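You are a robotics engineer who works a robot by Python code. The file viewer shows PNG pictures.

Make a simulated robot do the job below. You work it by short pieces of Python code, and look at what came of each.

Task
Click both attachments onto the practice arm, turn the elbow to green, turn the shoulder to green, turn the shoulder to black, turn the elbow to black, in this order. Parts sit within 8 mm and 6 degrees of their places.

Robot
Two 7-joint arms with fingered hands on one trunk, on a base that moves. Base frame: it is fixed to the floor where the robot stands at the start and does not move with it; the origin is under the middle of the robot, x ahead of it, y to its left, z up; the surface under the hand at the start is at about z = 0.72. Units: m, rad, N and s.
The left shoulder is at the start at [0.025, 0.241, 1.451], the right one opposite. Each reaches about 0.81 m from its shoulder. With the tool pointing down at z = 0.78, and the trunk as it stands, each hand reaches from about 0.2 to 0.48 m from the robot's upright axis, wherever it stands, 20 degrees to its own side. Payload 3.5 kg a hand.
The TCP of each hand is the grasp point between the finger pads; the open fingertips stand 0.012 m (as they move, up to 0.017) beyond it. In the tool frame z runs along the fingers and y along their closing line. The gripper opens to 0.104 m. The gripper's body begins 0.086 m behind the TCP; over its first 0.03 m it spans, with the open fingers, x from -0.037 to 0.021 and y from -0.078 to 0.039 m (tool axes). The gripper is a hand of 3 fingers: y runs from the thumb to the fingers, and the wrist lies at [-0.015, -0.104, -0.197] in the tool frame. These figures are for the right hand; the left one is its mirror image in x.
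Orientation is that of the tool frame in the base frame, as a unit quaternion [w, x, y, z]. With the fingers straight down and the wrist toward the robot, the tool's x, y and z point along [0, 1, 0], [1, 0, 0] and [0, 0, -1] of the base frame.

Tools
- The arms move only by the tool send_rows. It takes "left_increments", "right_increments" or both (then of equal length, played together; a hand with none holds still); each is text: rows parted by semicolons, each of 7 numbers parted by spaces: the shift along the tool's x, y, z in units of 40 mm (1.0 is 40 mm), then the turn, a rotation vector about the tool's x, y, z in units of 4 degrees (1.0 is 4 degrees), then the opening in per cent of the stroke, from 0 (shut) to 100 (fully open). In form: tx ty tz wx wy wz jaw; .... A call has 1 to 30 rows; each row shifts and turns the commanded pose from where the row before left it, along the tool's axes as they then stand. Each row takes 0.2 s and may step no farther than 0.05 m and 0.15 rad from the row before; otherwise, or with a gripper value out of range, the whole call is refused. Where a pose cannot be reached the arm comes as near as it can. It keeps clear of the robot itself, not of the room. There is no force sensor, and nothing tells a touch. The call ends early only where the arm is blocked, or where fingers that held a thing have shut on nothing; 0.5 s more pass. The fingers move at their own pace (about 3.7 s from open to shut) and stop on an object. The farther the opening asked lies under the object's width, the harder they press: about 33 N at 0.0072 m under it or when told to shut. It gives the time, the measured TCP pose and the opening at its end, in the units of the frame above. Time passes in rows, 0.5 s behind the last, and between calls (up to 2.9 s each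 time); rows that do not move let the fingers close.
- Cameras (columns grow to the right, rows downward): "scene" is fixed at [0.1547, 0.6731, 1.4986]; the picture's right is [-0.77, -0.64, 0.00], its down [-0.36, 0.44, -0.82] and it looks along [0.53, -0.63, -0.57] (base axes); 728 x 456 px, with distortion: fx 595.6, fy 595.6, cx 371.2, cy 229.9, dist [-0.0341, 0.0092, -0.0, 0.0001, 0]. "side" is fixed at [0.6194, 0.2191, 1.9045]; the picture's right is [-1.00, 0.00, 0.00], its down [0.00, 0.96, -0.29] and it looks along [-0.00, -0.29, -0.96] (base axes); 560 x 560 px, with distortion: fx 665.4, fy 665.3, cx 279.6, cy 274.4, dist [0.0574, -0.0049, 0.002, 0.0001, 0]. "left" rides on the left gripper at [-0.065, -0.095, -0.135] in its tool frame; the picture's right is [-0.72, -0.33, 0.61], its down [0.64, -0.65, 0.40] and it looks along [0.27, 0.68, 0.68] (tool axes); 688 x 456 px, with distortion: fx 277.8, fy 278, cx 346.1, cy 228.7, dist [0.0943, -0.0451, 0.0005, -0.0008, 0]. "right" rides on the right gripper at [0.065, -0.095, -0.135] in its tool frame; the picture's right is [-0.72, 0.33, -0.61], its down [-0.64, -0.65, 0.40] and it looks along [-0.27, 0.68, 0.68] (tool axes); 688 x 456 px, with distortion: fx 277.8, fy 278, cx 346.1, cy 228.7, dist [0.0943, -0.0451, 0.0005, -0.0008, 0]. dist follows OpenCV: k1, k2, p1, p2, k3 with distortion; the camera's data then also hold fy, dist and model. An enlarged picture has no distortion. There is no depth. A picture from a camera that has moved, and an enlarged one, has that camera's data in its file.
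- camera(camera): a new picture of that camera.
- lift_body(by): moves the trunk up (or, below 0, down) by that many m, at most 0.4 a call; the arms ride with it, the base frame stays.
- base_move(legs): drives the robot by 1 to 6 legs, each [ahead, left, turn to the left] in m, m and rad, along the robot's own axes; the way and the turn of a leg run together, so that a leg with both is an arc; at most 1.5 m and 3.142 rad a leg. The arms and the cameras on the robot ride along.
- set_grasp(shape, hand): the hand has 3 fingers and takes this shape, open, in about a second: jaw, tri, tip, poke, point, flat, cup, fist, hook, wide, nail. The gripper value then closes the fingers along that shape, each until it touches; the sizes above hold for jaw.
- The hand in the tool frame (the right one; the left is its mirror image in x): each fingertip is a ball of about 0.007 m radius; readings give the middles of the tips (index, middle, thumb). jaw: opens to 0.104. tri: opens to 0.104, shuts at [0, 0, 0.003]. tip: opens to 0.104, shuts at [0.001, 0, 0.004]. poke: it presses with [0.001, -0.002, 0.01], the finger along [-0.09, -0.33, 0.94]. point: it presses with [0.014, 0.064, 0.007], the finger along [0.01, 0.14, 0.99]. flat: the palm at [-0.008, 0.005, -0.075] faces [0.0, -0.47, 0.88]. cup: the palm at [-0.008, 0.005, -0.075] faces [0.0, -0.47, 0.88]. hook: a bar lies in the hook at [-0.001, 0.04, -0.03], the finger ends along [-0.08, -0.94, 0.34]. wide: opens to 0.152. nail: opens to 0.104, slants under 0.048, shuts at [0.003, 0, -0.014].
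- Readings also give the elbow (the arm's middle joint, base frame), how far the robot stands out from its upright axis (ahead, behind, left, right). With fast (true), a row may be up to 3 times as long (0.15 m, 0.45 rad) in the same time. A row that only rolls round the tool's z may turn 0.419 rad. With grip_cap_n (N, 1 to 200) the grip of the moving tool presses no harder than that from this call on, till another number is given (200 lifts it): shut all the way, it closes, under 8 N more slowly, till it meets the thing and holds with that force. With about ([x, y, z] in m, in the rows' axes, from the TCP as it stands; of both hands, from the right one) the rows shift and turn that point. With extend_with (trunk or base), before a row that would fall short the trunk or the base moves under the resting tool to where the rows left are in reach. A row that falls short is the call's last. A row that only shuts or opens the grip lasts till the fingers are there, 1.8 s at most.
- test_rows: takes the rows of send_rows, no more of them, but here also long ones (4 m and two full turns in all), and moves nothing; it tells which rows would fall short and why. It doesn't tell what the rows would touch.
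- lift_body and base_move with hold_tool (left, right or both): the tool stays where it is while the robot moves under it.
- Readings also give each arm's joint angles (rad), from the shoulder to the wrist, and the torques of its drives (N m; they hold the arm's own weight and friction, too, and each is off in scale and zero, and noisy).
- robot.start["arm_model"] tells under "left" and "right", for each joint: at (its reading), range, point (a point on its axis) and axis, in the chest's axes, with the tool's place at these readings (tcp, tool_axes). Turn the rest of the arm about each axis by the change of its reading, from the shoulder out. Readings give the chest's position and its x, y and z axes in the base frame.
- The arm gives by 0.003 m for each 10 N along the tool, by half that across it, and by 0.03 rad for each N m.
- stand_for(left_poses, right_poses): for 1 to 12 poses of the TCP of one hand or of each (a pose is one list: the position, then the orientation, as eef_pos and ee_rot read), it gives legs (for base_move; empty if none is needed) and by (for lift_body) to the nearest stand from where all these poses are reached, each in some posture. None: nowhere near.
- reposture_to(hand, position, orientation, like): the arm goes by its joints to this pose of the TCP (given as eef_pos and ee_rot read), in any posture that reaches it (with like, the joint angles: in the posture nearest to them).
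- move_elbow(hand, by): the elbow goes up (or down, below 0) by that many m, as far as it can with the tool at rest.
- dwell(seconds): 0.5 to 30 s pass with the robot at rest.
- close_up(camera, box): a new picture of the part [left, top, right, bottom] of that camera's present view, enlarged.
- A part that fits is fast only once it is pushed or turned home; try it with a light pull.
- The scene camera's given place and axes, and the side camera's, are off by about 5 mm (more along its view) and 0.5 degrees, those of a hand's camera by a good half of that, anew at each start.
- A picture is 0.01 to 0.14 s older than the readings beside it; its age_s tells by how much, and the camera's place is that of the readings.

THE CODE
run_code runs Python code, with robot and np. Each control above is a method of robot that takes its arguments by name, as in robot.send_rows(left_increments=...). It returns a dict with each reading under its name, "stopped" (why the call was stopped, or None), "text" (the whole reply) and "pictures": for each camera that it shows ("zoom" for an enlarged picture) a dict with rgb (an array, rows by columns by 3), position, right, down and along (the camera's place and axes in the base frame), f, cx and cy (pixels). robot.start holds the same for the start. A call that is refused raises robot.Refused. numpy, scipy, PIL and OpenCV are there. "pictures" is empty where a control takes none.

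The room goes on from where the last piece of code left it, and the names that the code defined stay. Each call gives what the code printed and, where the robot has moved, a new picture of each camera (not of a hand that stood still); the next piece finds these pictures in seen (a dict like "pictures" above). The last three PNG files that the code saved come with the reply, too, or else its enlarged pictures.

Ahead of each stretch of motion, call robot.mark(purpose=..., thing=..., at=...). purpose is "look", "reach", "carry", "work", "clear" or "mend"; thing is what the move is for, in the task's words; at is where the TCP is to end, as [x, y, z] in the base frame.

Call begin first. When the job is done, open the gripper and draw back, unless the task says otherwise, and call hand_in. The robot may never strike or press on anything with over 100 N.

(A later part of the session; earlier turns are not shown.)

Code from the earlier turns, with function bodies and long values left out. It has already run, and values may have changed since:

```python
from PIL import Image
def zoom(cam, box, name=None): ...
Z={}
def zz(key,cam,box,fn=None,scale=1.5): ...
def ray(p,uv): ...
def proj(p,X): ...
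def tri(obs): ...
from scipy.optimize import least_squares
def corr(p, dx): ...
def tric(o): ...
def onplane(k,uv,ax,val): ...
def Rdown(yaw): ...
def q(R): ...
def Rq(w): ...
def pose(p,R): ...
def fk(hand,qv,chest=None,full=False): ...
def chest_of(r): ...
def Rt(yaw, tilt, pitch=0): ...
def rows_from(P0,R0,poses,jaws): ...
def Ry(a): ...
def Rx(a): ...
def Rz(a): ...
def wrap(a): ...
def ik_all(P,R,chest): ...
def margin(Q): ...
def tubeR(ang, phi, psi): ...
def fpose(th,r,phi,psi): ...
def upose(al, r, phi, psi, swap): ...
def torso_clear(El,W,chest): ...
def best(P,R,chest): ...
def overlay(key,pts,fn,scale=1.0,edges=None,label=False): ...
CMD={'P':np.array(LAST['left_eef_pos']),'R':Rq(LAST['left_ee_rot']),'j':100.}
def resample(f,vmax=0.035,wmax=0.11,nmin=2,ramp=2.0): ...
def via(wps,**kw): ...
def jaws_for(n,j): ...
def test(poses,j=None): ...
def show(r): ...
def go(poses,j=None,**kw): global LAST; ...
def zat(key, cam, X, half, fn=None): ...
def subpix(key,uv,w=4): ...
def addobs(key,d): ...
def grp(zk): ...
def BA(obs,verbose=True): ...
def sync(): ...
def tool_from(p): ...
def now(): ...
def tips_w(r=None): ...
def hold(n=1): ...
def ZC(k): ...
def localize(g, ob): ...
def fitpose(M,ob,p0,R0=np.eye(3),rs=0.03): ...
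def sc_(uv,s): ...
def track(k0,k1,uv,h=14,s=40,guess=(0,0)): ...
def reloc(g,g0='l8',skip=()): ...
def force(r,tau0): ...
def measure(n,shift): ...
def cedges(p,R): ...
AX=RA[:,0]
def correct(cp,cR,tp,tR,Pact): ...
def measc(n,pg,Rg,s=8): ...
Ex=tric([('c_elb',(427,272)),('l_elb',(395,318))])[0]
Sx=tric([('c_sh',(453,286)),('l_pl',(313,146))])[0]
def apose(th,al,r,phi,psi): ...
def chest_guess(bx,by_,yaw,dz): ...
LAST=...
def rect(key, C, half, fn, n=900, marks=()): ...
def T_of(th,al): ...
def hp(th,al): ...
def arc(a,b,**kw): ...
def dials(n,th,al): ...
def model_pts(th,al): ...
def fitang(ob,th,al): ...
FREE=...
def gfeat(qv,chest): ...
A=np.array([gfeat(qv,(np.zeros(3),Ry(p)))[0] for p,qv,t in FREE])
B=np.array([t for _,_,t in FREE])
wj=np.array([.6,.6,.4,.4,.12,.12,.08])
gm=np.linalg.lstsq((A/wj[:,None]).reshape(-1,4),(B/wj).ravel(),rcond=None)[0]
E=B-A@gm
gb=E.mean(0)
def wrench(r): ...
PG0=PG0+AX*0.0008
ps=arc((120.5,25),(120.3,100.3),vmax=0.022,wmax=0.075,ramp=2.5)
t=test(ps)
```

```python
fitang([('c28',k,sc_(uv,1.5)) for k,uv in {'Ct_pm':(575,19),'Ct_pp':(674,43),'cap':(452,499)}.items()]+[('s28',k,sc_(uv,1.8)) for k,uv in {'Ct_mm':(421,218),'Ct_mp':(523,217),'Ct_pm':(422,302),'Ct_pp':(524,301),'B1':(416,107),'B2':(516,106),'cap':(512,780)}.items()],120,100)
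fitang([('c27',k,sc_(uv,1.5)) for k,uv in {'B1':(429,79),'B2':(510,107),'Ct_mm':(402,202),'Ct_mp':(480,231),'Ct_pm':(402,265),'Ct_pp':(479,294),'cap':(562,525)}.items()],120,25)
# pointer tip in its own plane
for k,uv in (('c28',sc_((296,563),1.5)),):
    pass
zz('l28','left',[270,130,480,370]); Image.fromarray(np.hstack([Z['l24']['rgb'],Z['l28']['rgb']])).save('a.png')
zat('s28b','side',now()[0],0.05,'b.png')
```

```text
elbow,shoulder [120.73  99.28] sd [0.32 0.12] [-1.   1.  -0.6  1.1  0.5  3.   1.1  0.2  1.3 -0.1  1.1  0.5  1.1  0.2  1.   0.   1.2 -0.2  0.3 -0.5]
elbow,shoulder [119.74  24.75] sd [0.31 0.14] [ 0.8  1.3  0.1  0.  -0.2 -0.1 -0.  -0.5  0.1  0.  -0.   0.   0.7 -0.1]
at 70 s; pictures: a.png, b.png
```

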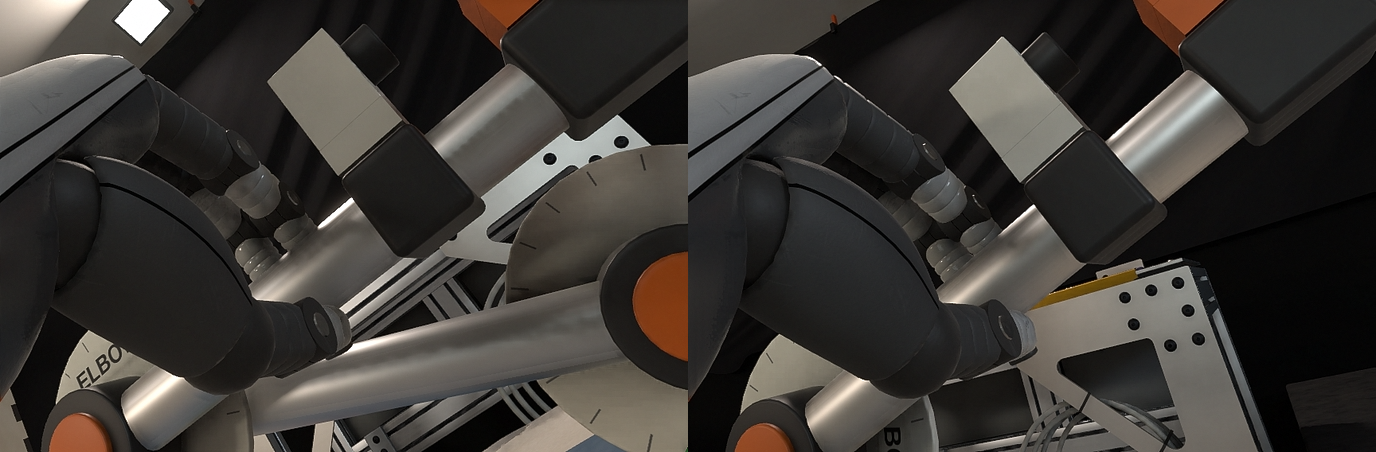

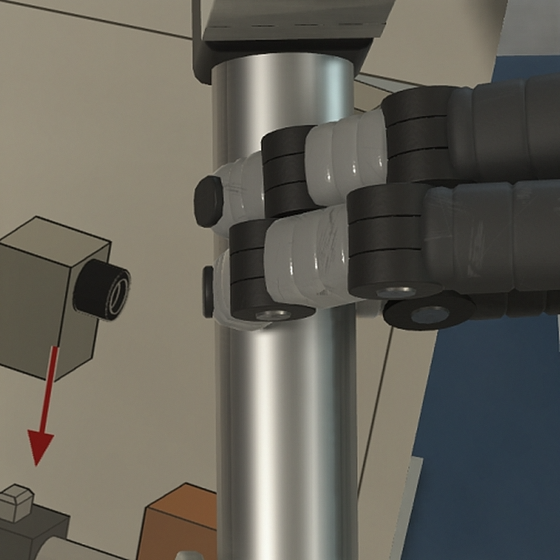

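```python
robot.mark(purpose='work',thing='turn the shoulder to black',at=list(map(float,hp(120,0)[0])))
ps=hold(3)+arc((120.3,100.3),(120,0),vmax=0.0225,wmax=0.078,ramp=2.5); t=test(ps); print(len(ps),t)
if 'every row' in t:
    r=go(ps); print(now()[0],wrench(r))
    W=model_pts(120,0)
    zat('c29','scene',(W['Cb_pp']+W['B2'])/2,0.09); overlay('c29',W,'a.png',scale=1.5)
    zat('s29','side',(W['Cb_pp']+W['cap'])/2,0.15); overlay('s29',W,'b.png',scale=1.5)
    o26=[('c26',k,sc_(uv,1.5)) for k,uv in {'B1':(405,274),'B2':(498,318),'Ct_mm':(416,387),'Ct_mp':(506,433),'Ct_pp':(533,473),'Cb_pp':(615,349),'Cb_mp':(591,306)}.items()]+[('s26','cap',sc_((409,314.5),1.5))]
    o=[]
    for k,n,uv in o26:
        u,s=track(k,k.replace('26','29'),uv,h=10 if n!='cap' else 30,s=20); print(n,(u-uv).round(1),s)
        if s>0.8:o.append((k.replace('26','29'),n,u))
    fitang(o,120,0)
    zz('l29','left',[270,130,480,370]); Image.fromarray(np.hstack([Z['l24']['rgb'],Z['l29']['rgb']])).save('c.png')
```

```text
28 every row is in reach
left fingertips at the last pose, as now bent (base frame): [[0.541, 0.136, 0.988], [0.54, 0.129, 0.975], [0.528, 0.106, 0.997]]
t 76.0 stopped None P [0.5323 0.1208 0.9948] err mm [ 1.6 -3.2  5.9] rot err deg [ 0.23 -0.65 -0.42] w 0.0137
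 q [0.014, 0.22, 0.433, 1.915, -0.318, -0.525, 2.623] tau [4.37, 9.33, 4.62, 8.51, -0.65, 0.79, 0.28] elbow [0.0394, 0.0994, 0.9224] 
 tips [[-0.0075, 0.013, 0.0041], [0.0117, 0.0141, 0.0028], [0.0009, -0.0202, 0.0028]] chest [-0.0958, -0.1927, 1.222]
[0.5307 0.1216 0.9947] [-3.33  4.17  5.58 -0.04  0.18  0.04]
B1 [  2.4 -13.4] 0.9958071
B2 [  2.7 -13.1] 0.98474413
Ct_mm [  2.8 -13.1] 0.9915883
Ct_mp [  3.  -13.3] 0.98033404
Ct_pp [  2.7 -13.1] 0.9253203
Cb_pp [  3.  -13.2] 0.9974988
Cb_mp [  3.1 -13.1] 0.99773085
cap [ 1.1 -5.1] 0.9770093
elbow,shoulder [121.33   1.89] sd [0.32 0.16] [ 0.  -0.9  0.1 -0.9 -0.7  0.6 -0.2  0.4 -0.2  0.5 -0.3  0.  -0.4 -0.  -0.1 -0.1]
at 76 s; pictures: scene, left, side, a.png, b.png, c.png
```

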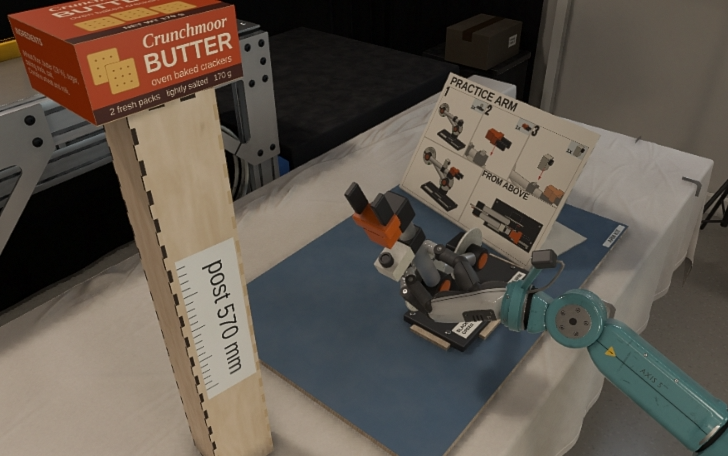

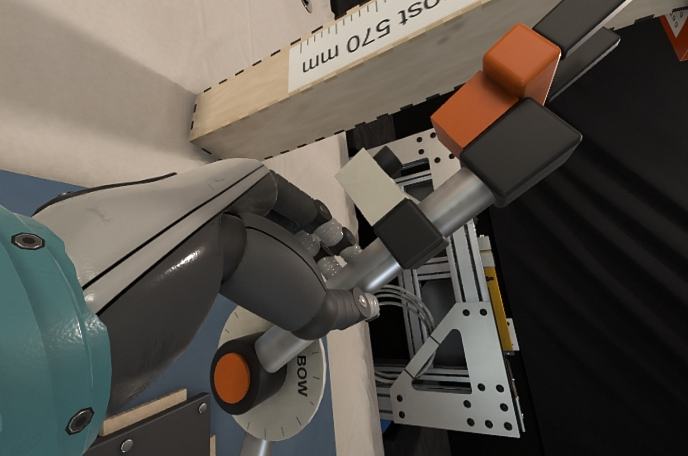

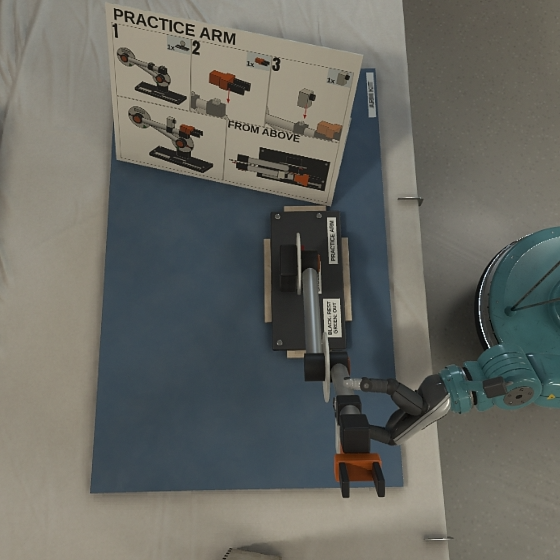

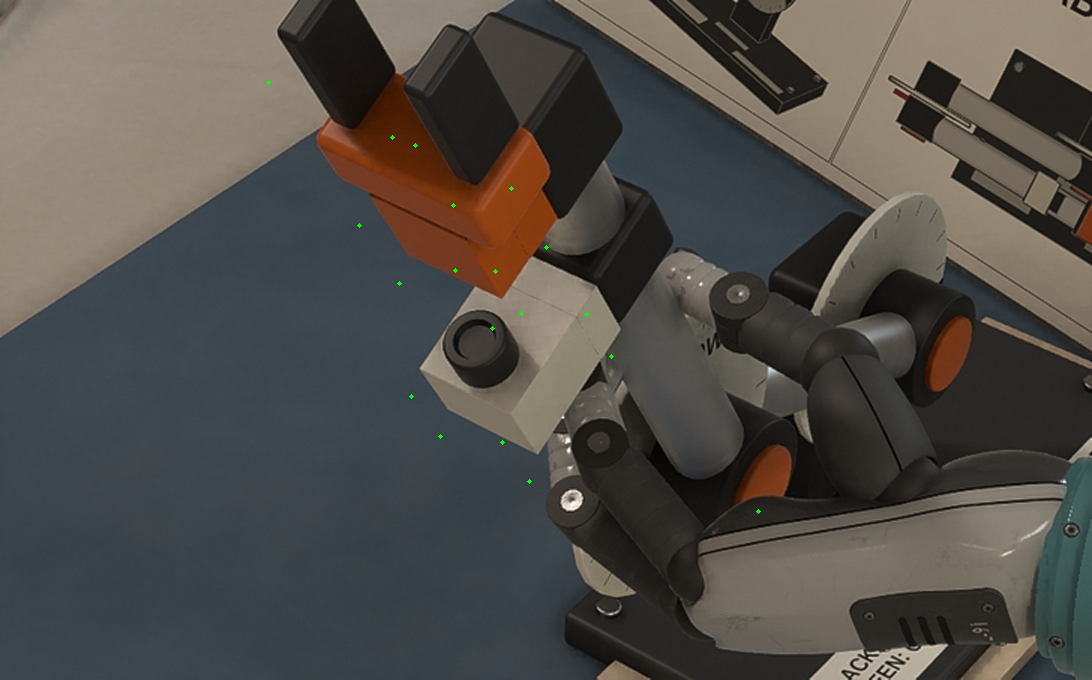

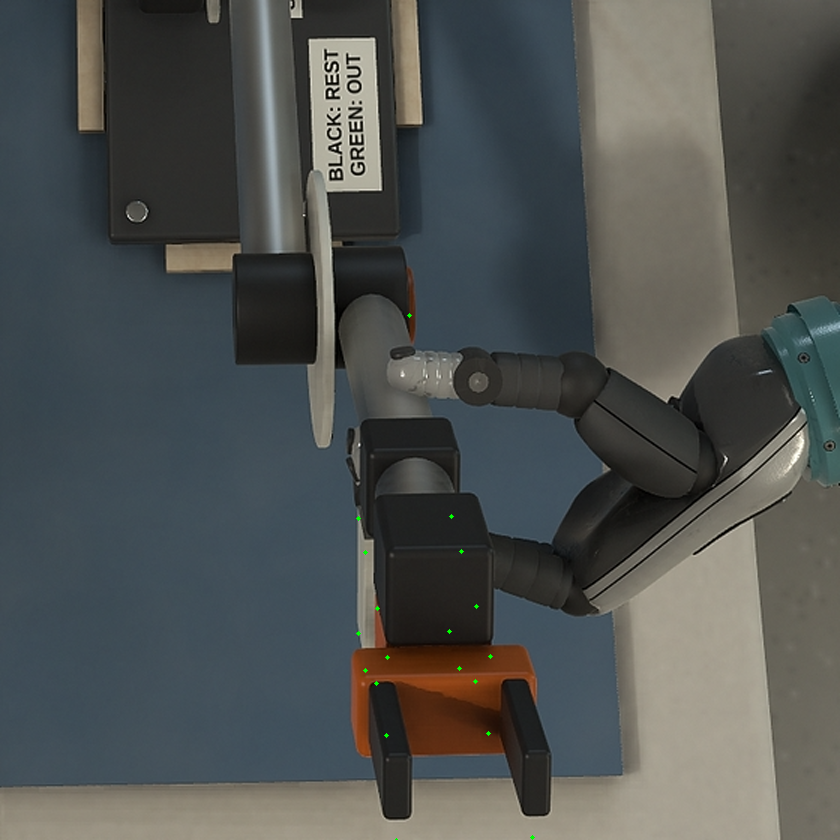

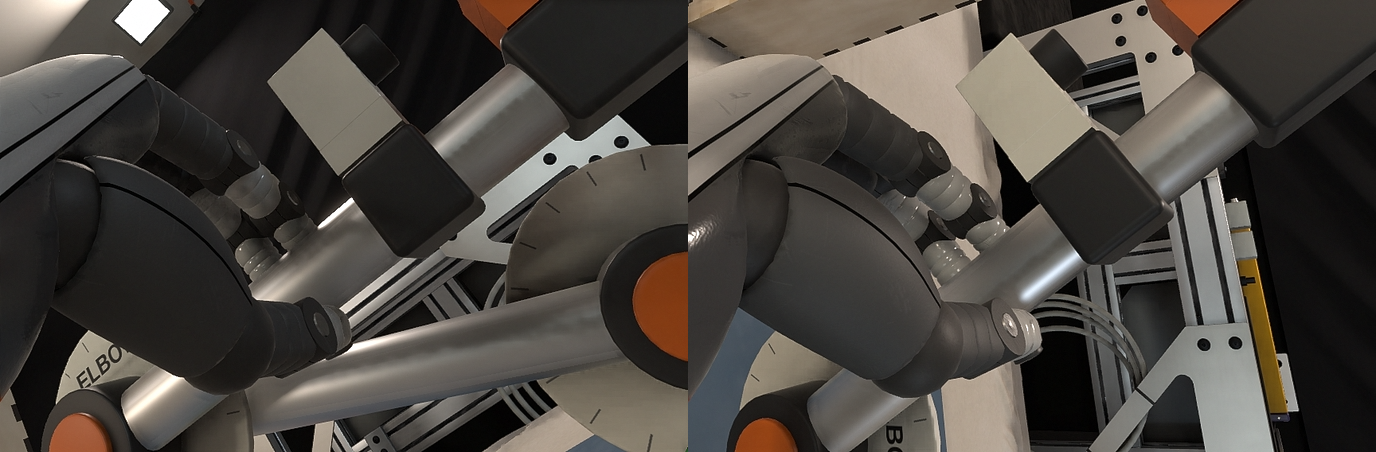

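```python
CMD['P']=np.array([0.5307,0.1218,0.994]); CMD['R']=Rq(LAST['left_ee_rot'])
ps=via([hp(119.5,-0.35)],vmax=0.004)
r=go(ps); print(now()[0],wrench(r))
def chk26(n):
    W=model_pts(120,0)
    zat('c%d'%n,'scene',(W['Cb_pp']+W['B2'])/2,0.09); zat('s%d'%n,'side',(W['Cb_pp']+W['cap'])/2,0.15)
    o=[]
    for k,nm,uv in o26:
        u,s=track(k,k.replace('26',str(n)),uv,h=10 if nm!='cap' else 30,s=20)
        if s>0.8:o.append((k.replace('26',str(n)),nm,u))
    return fitang(o,120,0)
a=chk26(30)
zat('s30s','side',Sx,0.07,'a.png')
```

```text
t 77.1 stopped None P [0.5327 0.1256 0.9895] err mm [2.  1.4 1.6] rot err deg [-0.13 -0.19  0.21] w 0.0138
 q [0.016, 0.209, 0.44, 1.904, -0.323, -0.524, 2.621] tau [3.43, 9.19, 3.8, 8.54, -0.53, 0.53, 0.05] elbow [0.0413, 0.0975, 0.9264] 
 tips [[-0.0075, 0.013, 0.0041], [0.0111, 0.0139, 0.0032], [0.0009, -0.0202, 0.0028]] chest [-0.0959, -0.1925, 1.222]
[0.5307 0.1252 0.9896] [-4.99  2.89  4.44  0.05  0.29  0.03]
elbow,shoulder [121.06   0.37] sd [0.32 0.16] [ 0.9 -1.3 -0.2  0.6 -0.6  0.6 -0.   0.3 -0.5  0.5  0.1 -0.2 -0.5 -0.7  0.2  0.1]
at 77 s; pictures: scene, left, side, a.png
```

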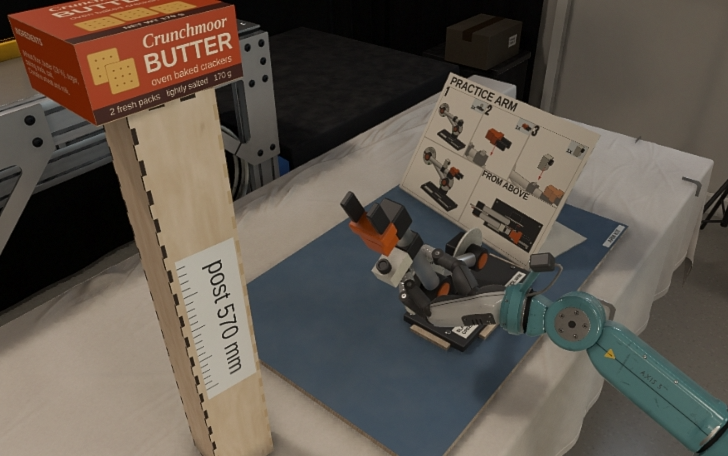

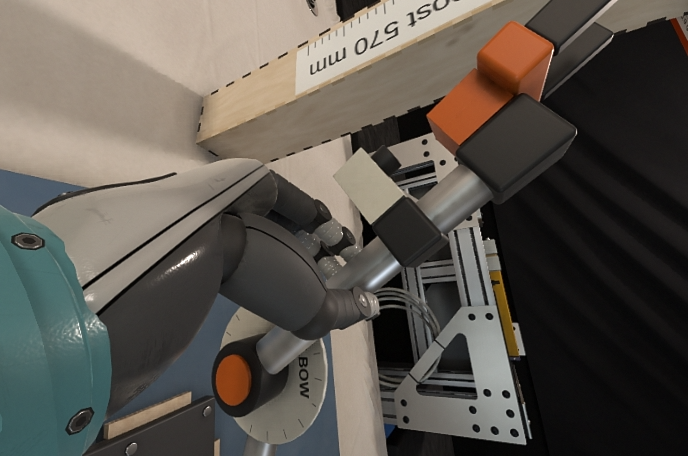

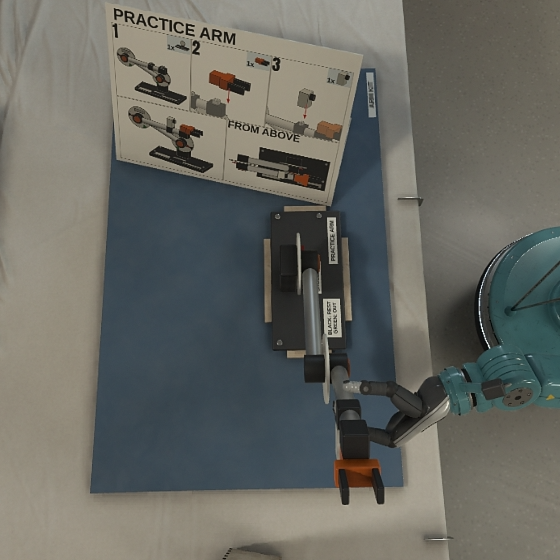

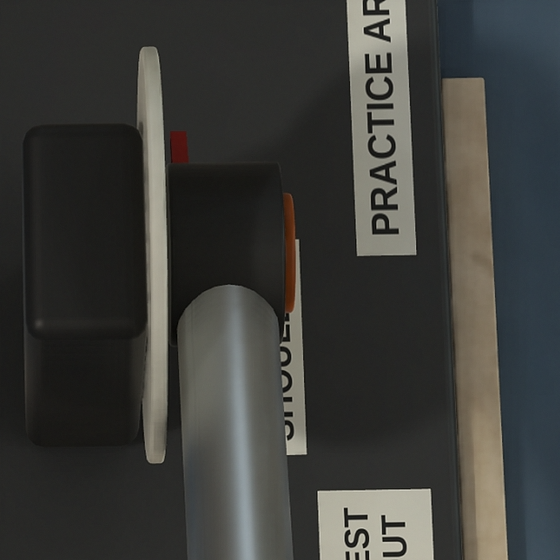

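```python
robot.mark(purpose='work',thing='turn the elbow to black',at=list(map(float,hp(0,0)[0])))
ps=hold(1)+arc((119.5,-0.35),(60,-0.35),vmax=0.0225,wmax=0.085,ramp=2.2); t=test(ps+arc((60,-0.35),(0,0),wmax=0.12)); print(len(ps),t)
zz('l_tmp','left',[270,130,480,370])
def shoulder_side(n):
    zz('s%s_elb'%n,'side',[290,325,370,415]); u,s=track('s_elb','s%s_elb'%n,(135,275),h=95,s=30)
    Hb=Ex+AX*0.068; d=(proj(ZC('s_elb'),T_of(0,1)[0]@Hb+T_of(0,1)[1])-proj(ZC('s_elb'),Hb))[0]
    u2,s2=track('s_elb','s%s_elb'%n,(125,360),h=14,s=30)
    print('shoulder by side cam',((u2-[125,360])@d/(d@d)).round(2),s2,d)
if 'every row' in t:
    r=go(ps); print(now()[0],wrench(r))
    W=model_pts(60,0); shoulder_side(31)
    zat('c31','scene',(W['Cb_pp']+W['cap'])/2,0.12); overlay('c31',W,'a.png',scale=1.5)
    zz('l31','left',[270,130,480,370]); Image.fromarray(np.hstack([Z['l24']['rgb'],Z['l31']['rgb']])).save('c.png')
```

```text
15 every row is in reach
left fingertips at the last pose, as now bent (base frame): [[0.543, -0.038, 0.91], [0.542, -0.02, 0.911], [0.53, -0.031, 0.88]]
t 80.6 stopped None P [0.5333 0.0261 0.9952] err mm [1.2 4.1 5.2] rot err deg [-0.35 -0.33  0.71] w 0.0156
 q [0.052, 0.229, 0.133, 1.871, -1.169, -0.579, 2.374] tau [2.04, 3.97, -0.77, 3.78, 0.13, 0.57, -0.28] elbow [0.0518, 0.0887, 0.924] 
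 tips [[-0.0073, 0.0155, 0.0052], [0.0119, 0.0168, 0.0029], [-0.0009, -0.0173, 0.0018]] chest [-0.0961, -0.1907, 1.2212]
[0.5332 0.0253 0.9942] [ 1.02 -3.69 -4.79  0.06  0.09  0.07]
shoulder by side cam 0.46 0.9914255 [ 0.3302 -7.0716]
at 81 s; pictures: scene, left, side, a.png, c.png
```

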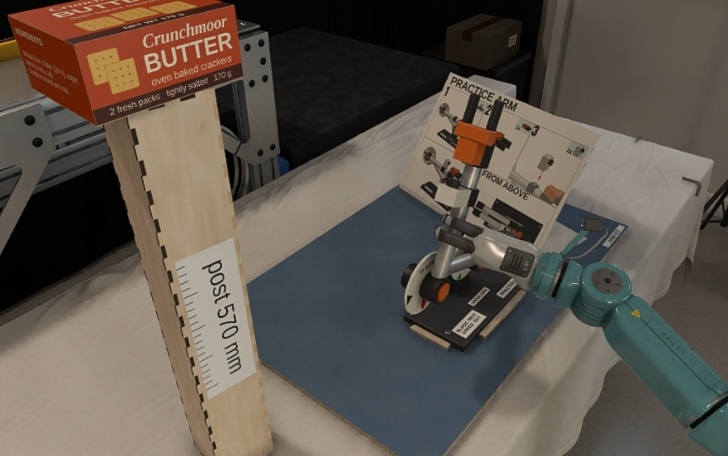

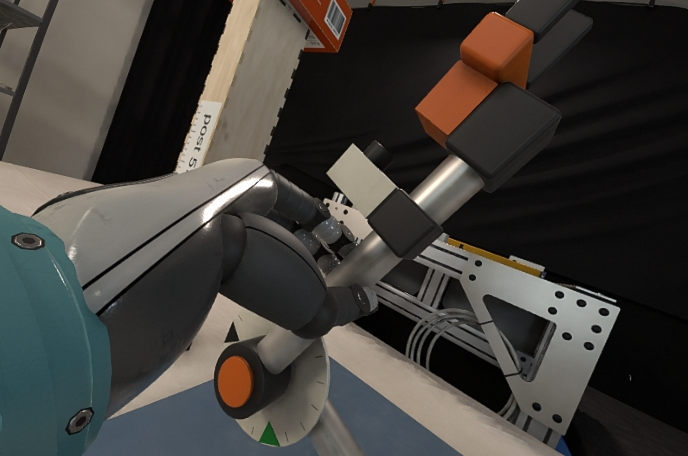

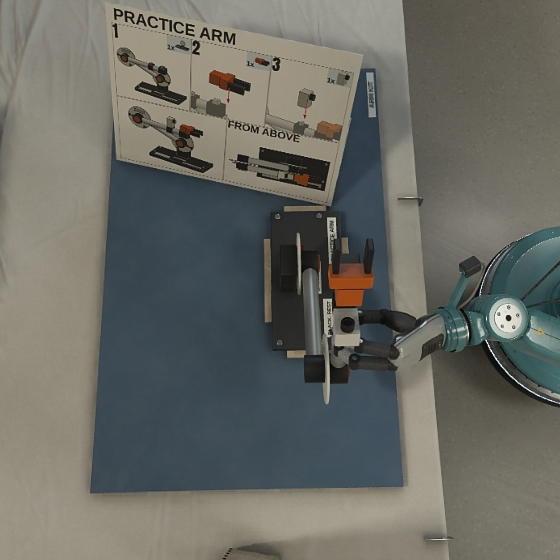

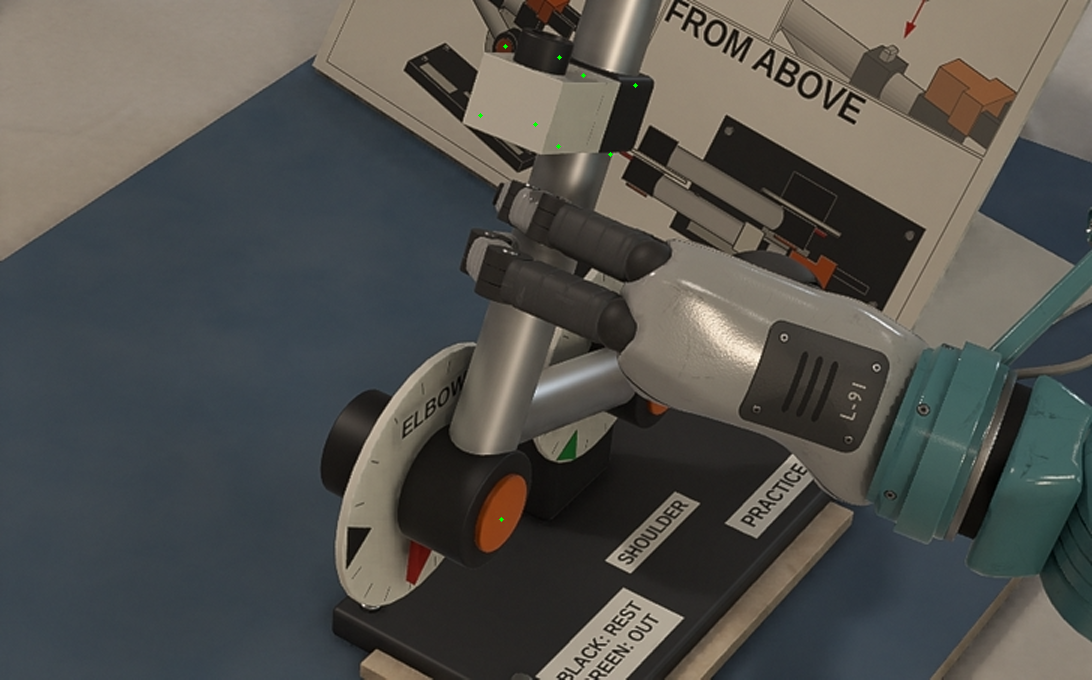

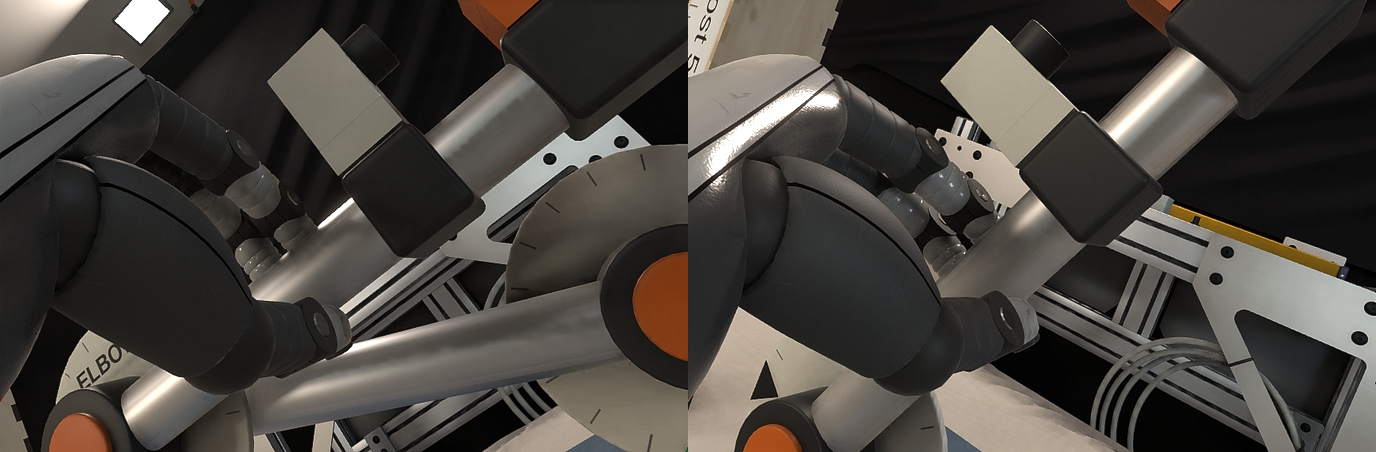

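```python
ps=arc((60,-0.35),(-1.5,-0.2),vmax=0.0225,wmax=0.085,ramp=3); t=test(ps); print(len(ps),t)
if 'every row' in t:
    r=go(ps); print(now()[0],wrench(r))
    W=model_pts(0,0); shoulder_side(32)
    zz('c32_a','scene',[440,188,530,254]); overlay('c32_a',W,'a.png',scale=1.5)
    zz('c32_e','scene',[392,245,472,325],'b.png')
    zz('l32_sh','left',[430,195,688,400],'c.png')
```

```text
16 every row is in reach
left fingertips at the last pose, as now bent (base frame): [[0.545, -0.038, 0.91], [0.543, -0.02, 0.911], [0.529, -0.031, 0.88]]
t 84.3 stopped None P [ 0.5329 -0.0335  0.9027] err mm [ 0.1 -1.6  3. ] rot err deg [-0.61  0.14 -0.18] w 0.0155
 q [0.091, 0.347, -0.154, 1.555, -1.826, -0.632, 2.108] tau [3.83, 7.49, 4.59, 4.95, -0.23, -1.59, -0.2] elbow [0.0689, 0.1096, 0.9331] 
 tips [[-0.0069, 0.0149, 0.0045], [0.0106, 0.0156, 0.0027], [-0.0003, -0.0177, 0.0027]] chest [-0.0956, -0.1908, 1.2205]
[ 0.533  -0.0327  0.9026] [-0.78  5.36  0.94  0.02  0.04  0.05]
shoulder by side cam 0.12 0.99209887 [ 0.3302 -7.0716]
at 84 s; pictures: scene, left, side, a.png, b.png, c.png
```

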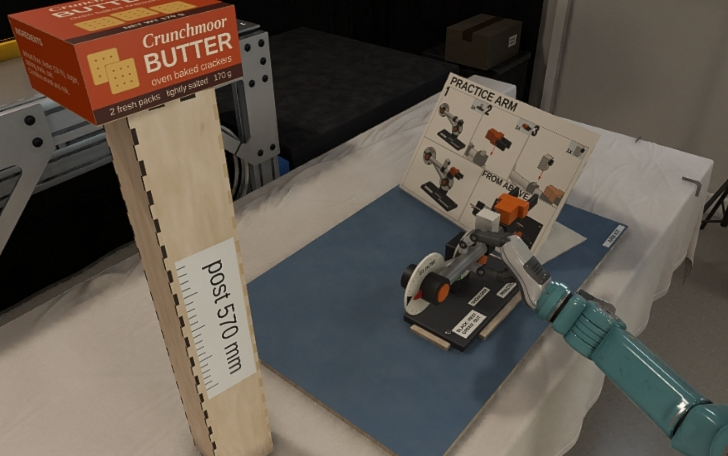

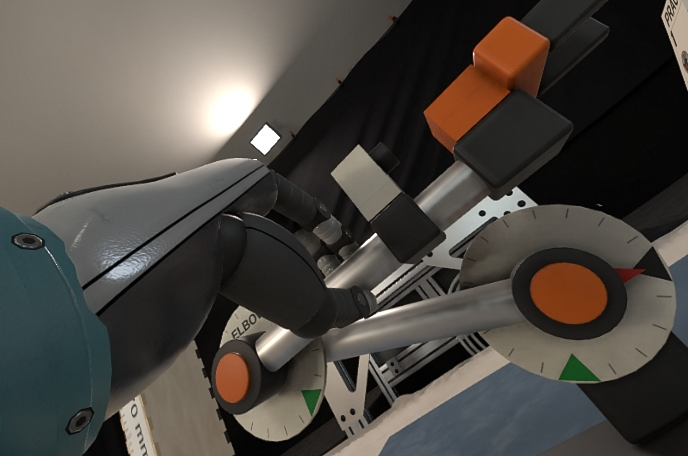

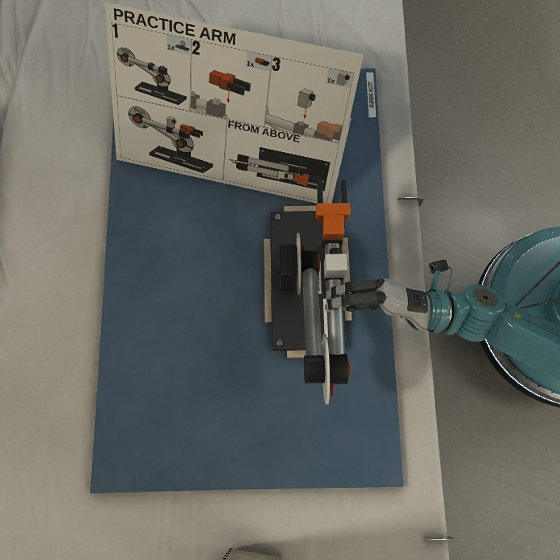

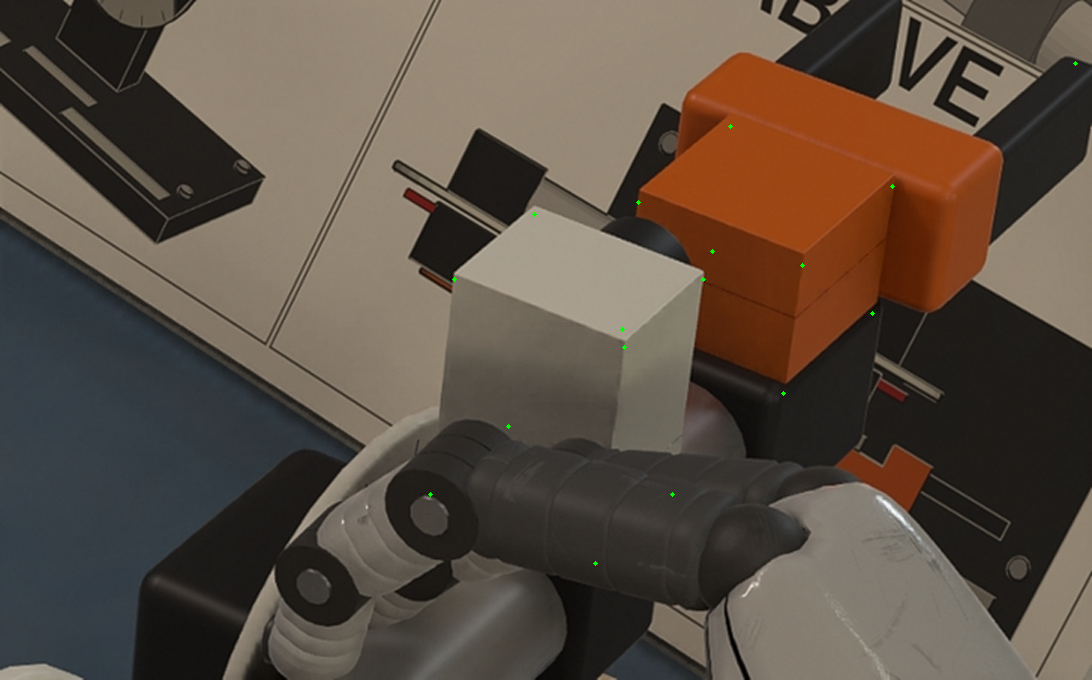

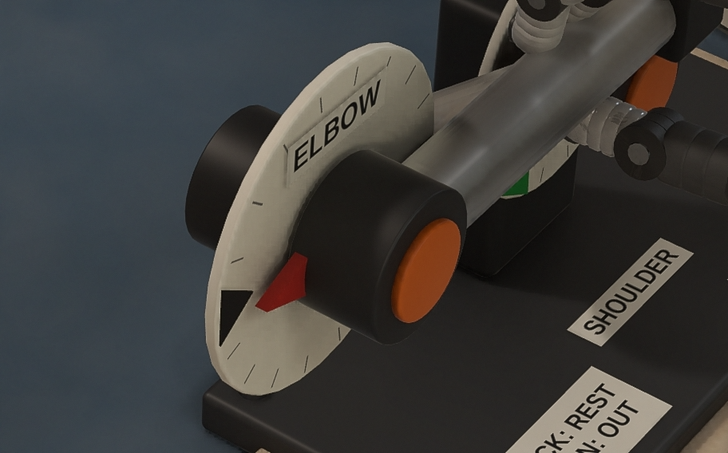

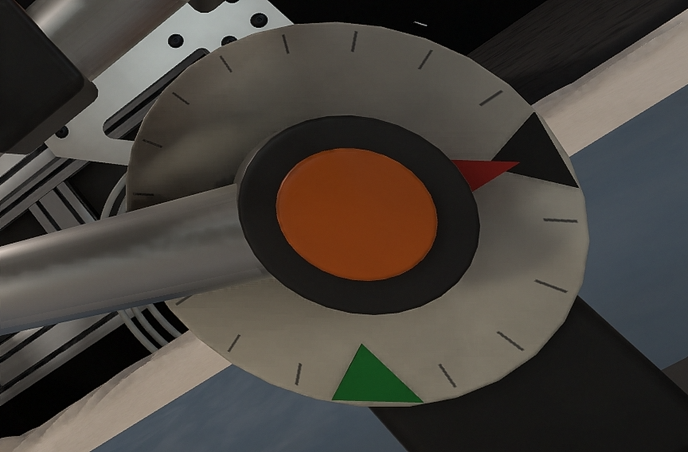

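```python
R=CMD['R'].copy(); back=CMD['P']-0.11*R[:,2]+[0,0,0.015]
ps=via([(CMD['P']-0.04*R[:,2],R),(back,R)],vmax=0.025); t=test(ps); print(len(ps),t)
if 'every row' in t:
    robot.mark(purpose='clear',thing='practice arm',at=list(map(float,back)))
    r=go(hold(1),52)
    if r['left_grip_width']>0.045:
        r=go(ps,[52,52]+[100]*(len(ps)-2))
        W=model_pts(0,0); shoulder_side(33)
        zz('c33_a','scene',[392,185,552,325]); overlay('c33_a',{},'a.png',scale=1.5)
        zz('s33','side',[250,170,400,415]); overlay('s33',W,'b.png',scale=1.5)
        zz('l33','left',[220,100,640,456]); overlay('l33',{},'c.png',scale=1.5)
```

```text
7 every row is in reach
left fingertips at the last pose, as now bent (base frame): [[0.442, -0.04, 0.966], [0.441, -0.022, 0.967], [0.428, -0.033, 0.936]]
t 86.6 stopped None P [ 0.5337 -0.0292  0.8983] err mm [ 0.9  2.7 -1.4] rot err deg [-0.52  0.54 -0.02] w 0.0548
 q [0.093, 0.353, -0.161, 1.538, -1.831, -0.641, 2.122] tau [5.01, 5.94, 2.2, 6.58, -0.45, -0.57, 0.12] elbow [0.0691, 0.112, 0.935] 
 tips [[-0.0061, 0.0336, 0.0044], [0.0108, 0.0343, 0.0034], [0.0002, -0.0361, 0.0026]] chest [-0.0969, -0.1906, 1.2212]
t 88.5 stopped None P [ 0.4343 -0.0354  0.9538] err mm [ 3.5 -1.2 -2.1] rot err deg [-0.45  0.47  0.02] w 0.0948
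 q [-0.236, 0.26, -0.077, 2.053, -1.662, -0.59, 1.758] tau [2.06, 3.97, 1.37, 7.0, -0.51, -0.35, 0.13] elbow [-0.0306, 0.1242, 0.9355] 
 tips [[-0.0076, 0.0581, 0.0027], [0.0113, 0.0597, 0.0036], [-0.0003, -0.0602, 0.0015]] chest [-0.0969, -0.1906, 1.2212]
shoulder by side cam 0.08 0.9904126 [ 0.3302 -7.0716]
at 90 s; pictures: scene, left, side, a.png, b.png, c.png
```

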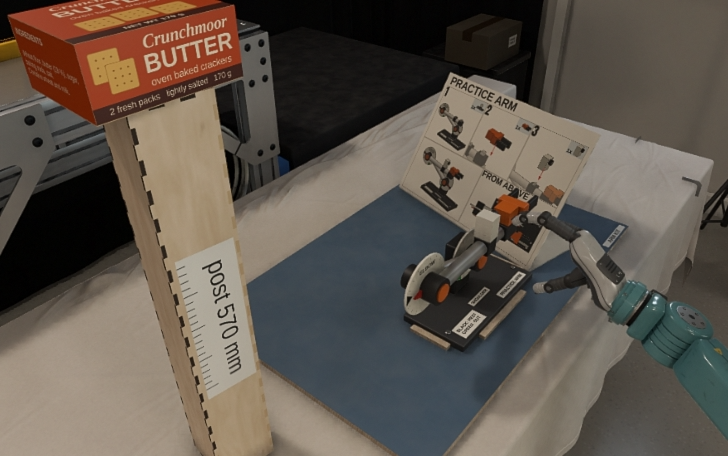

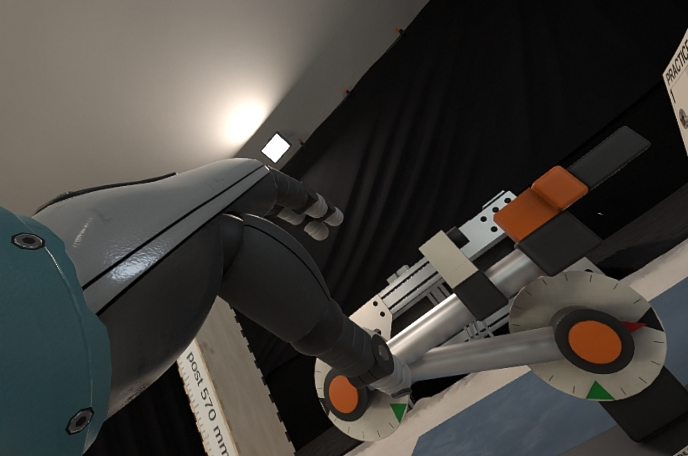

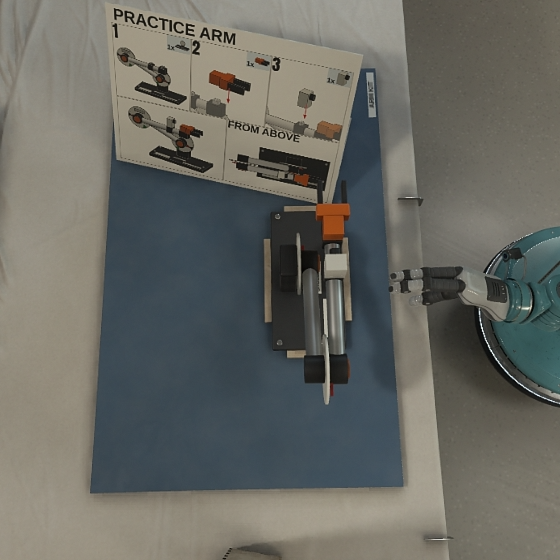

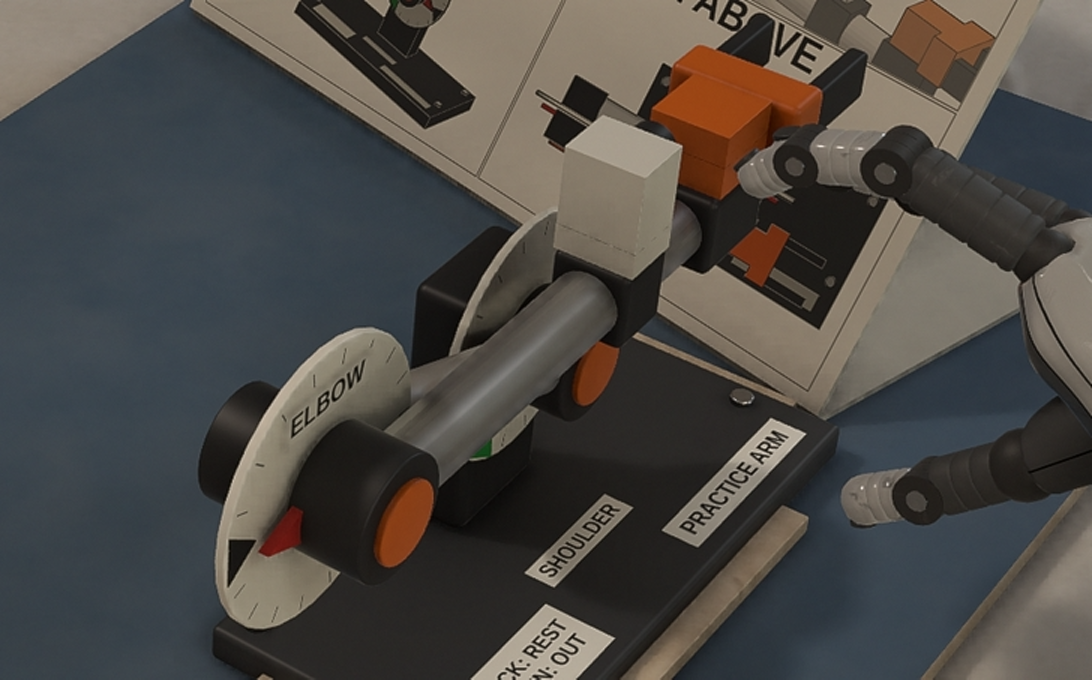

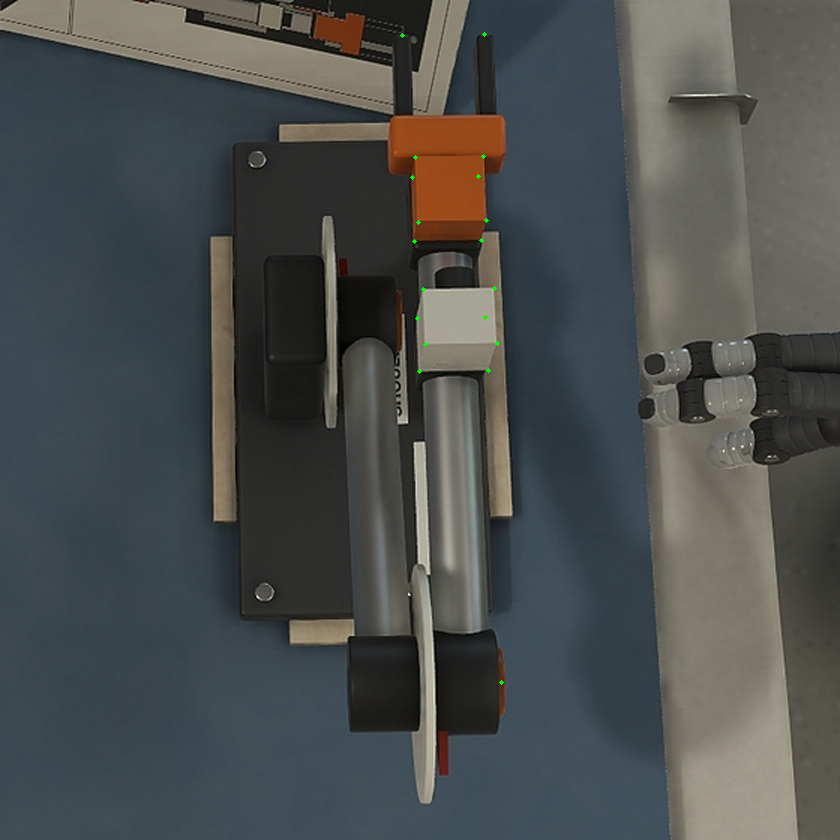

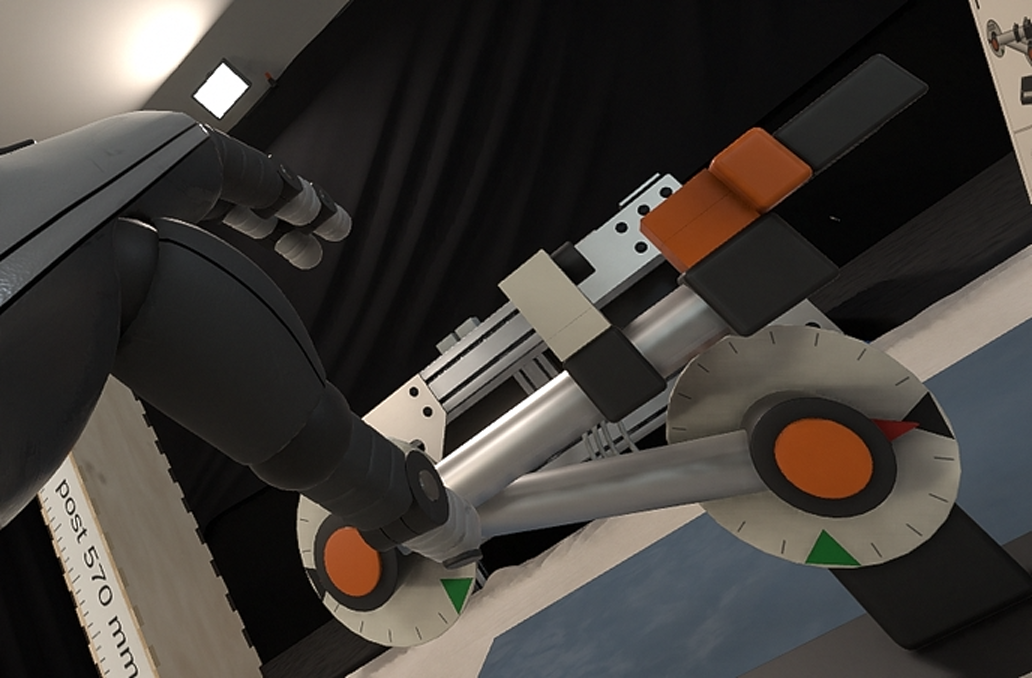

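Request:
hand_in()

```text
Handed in.
```

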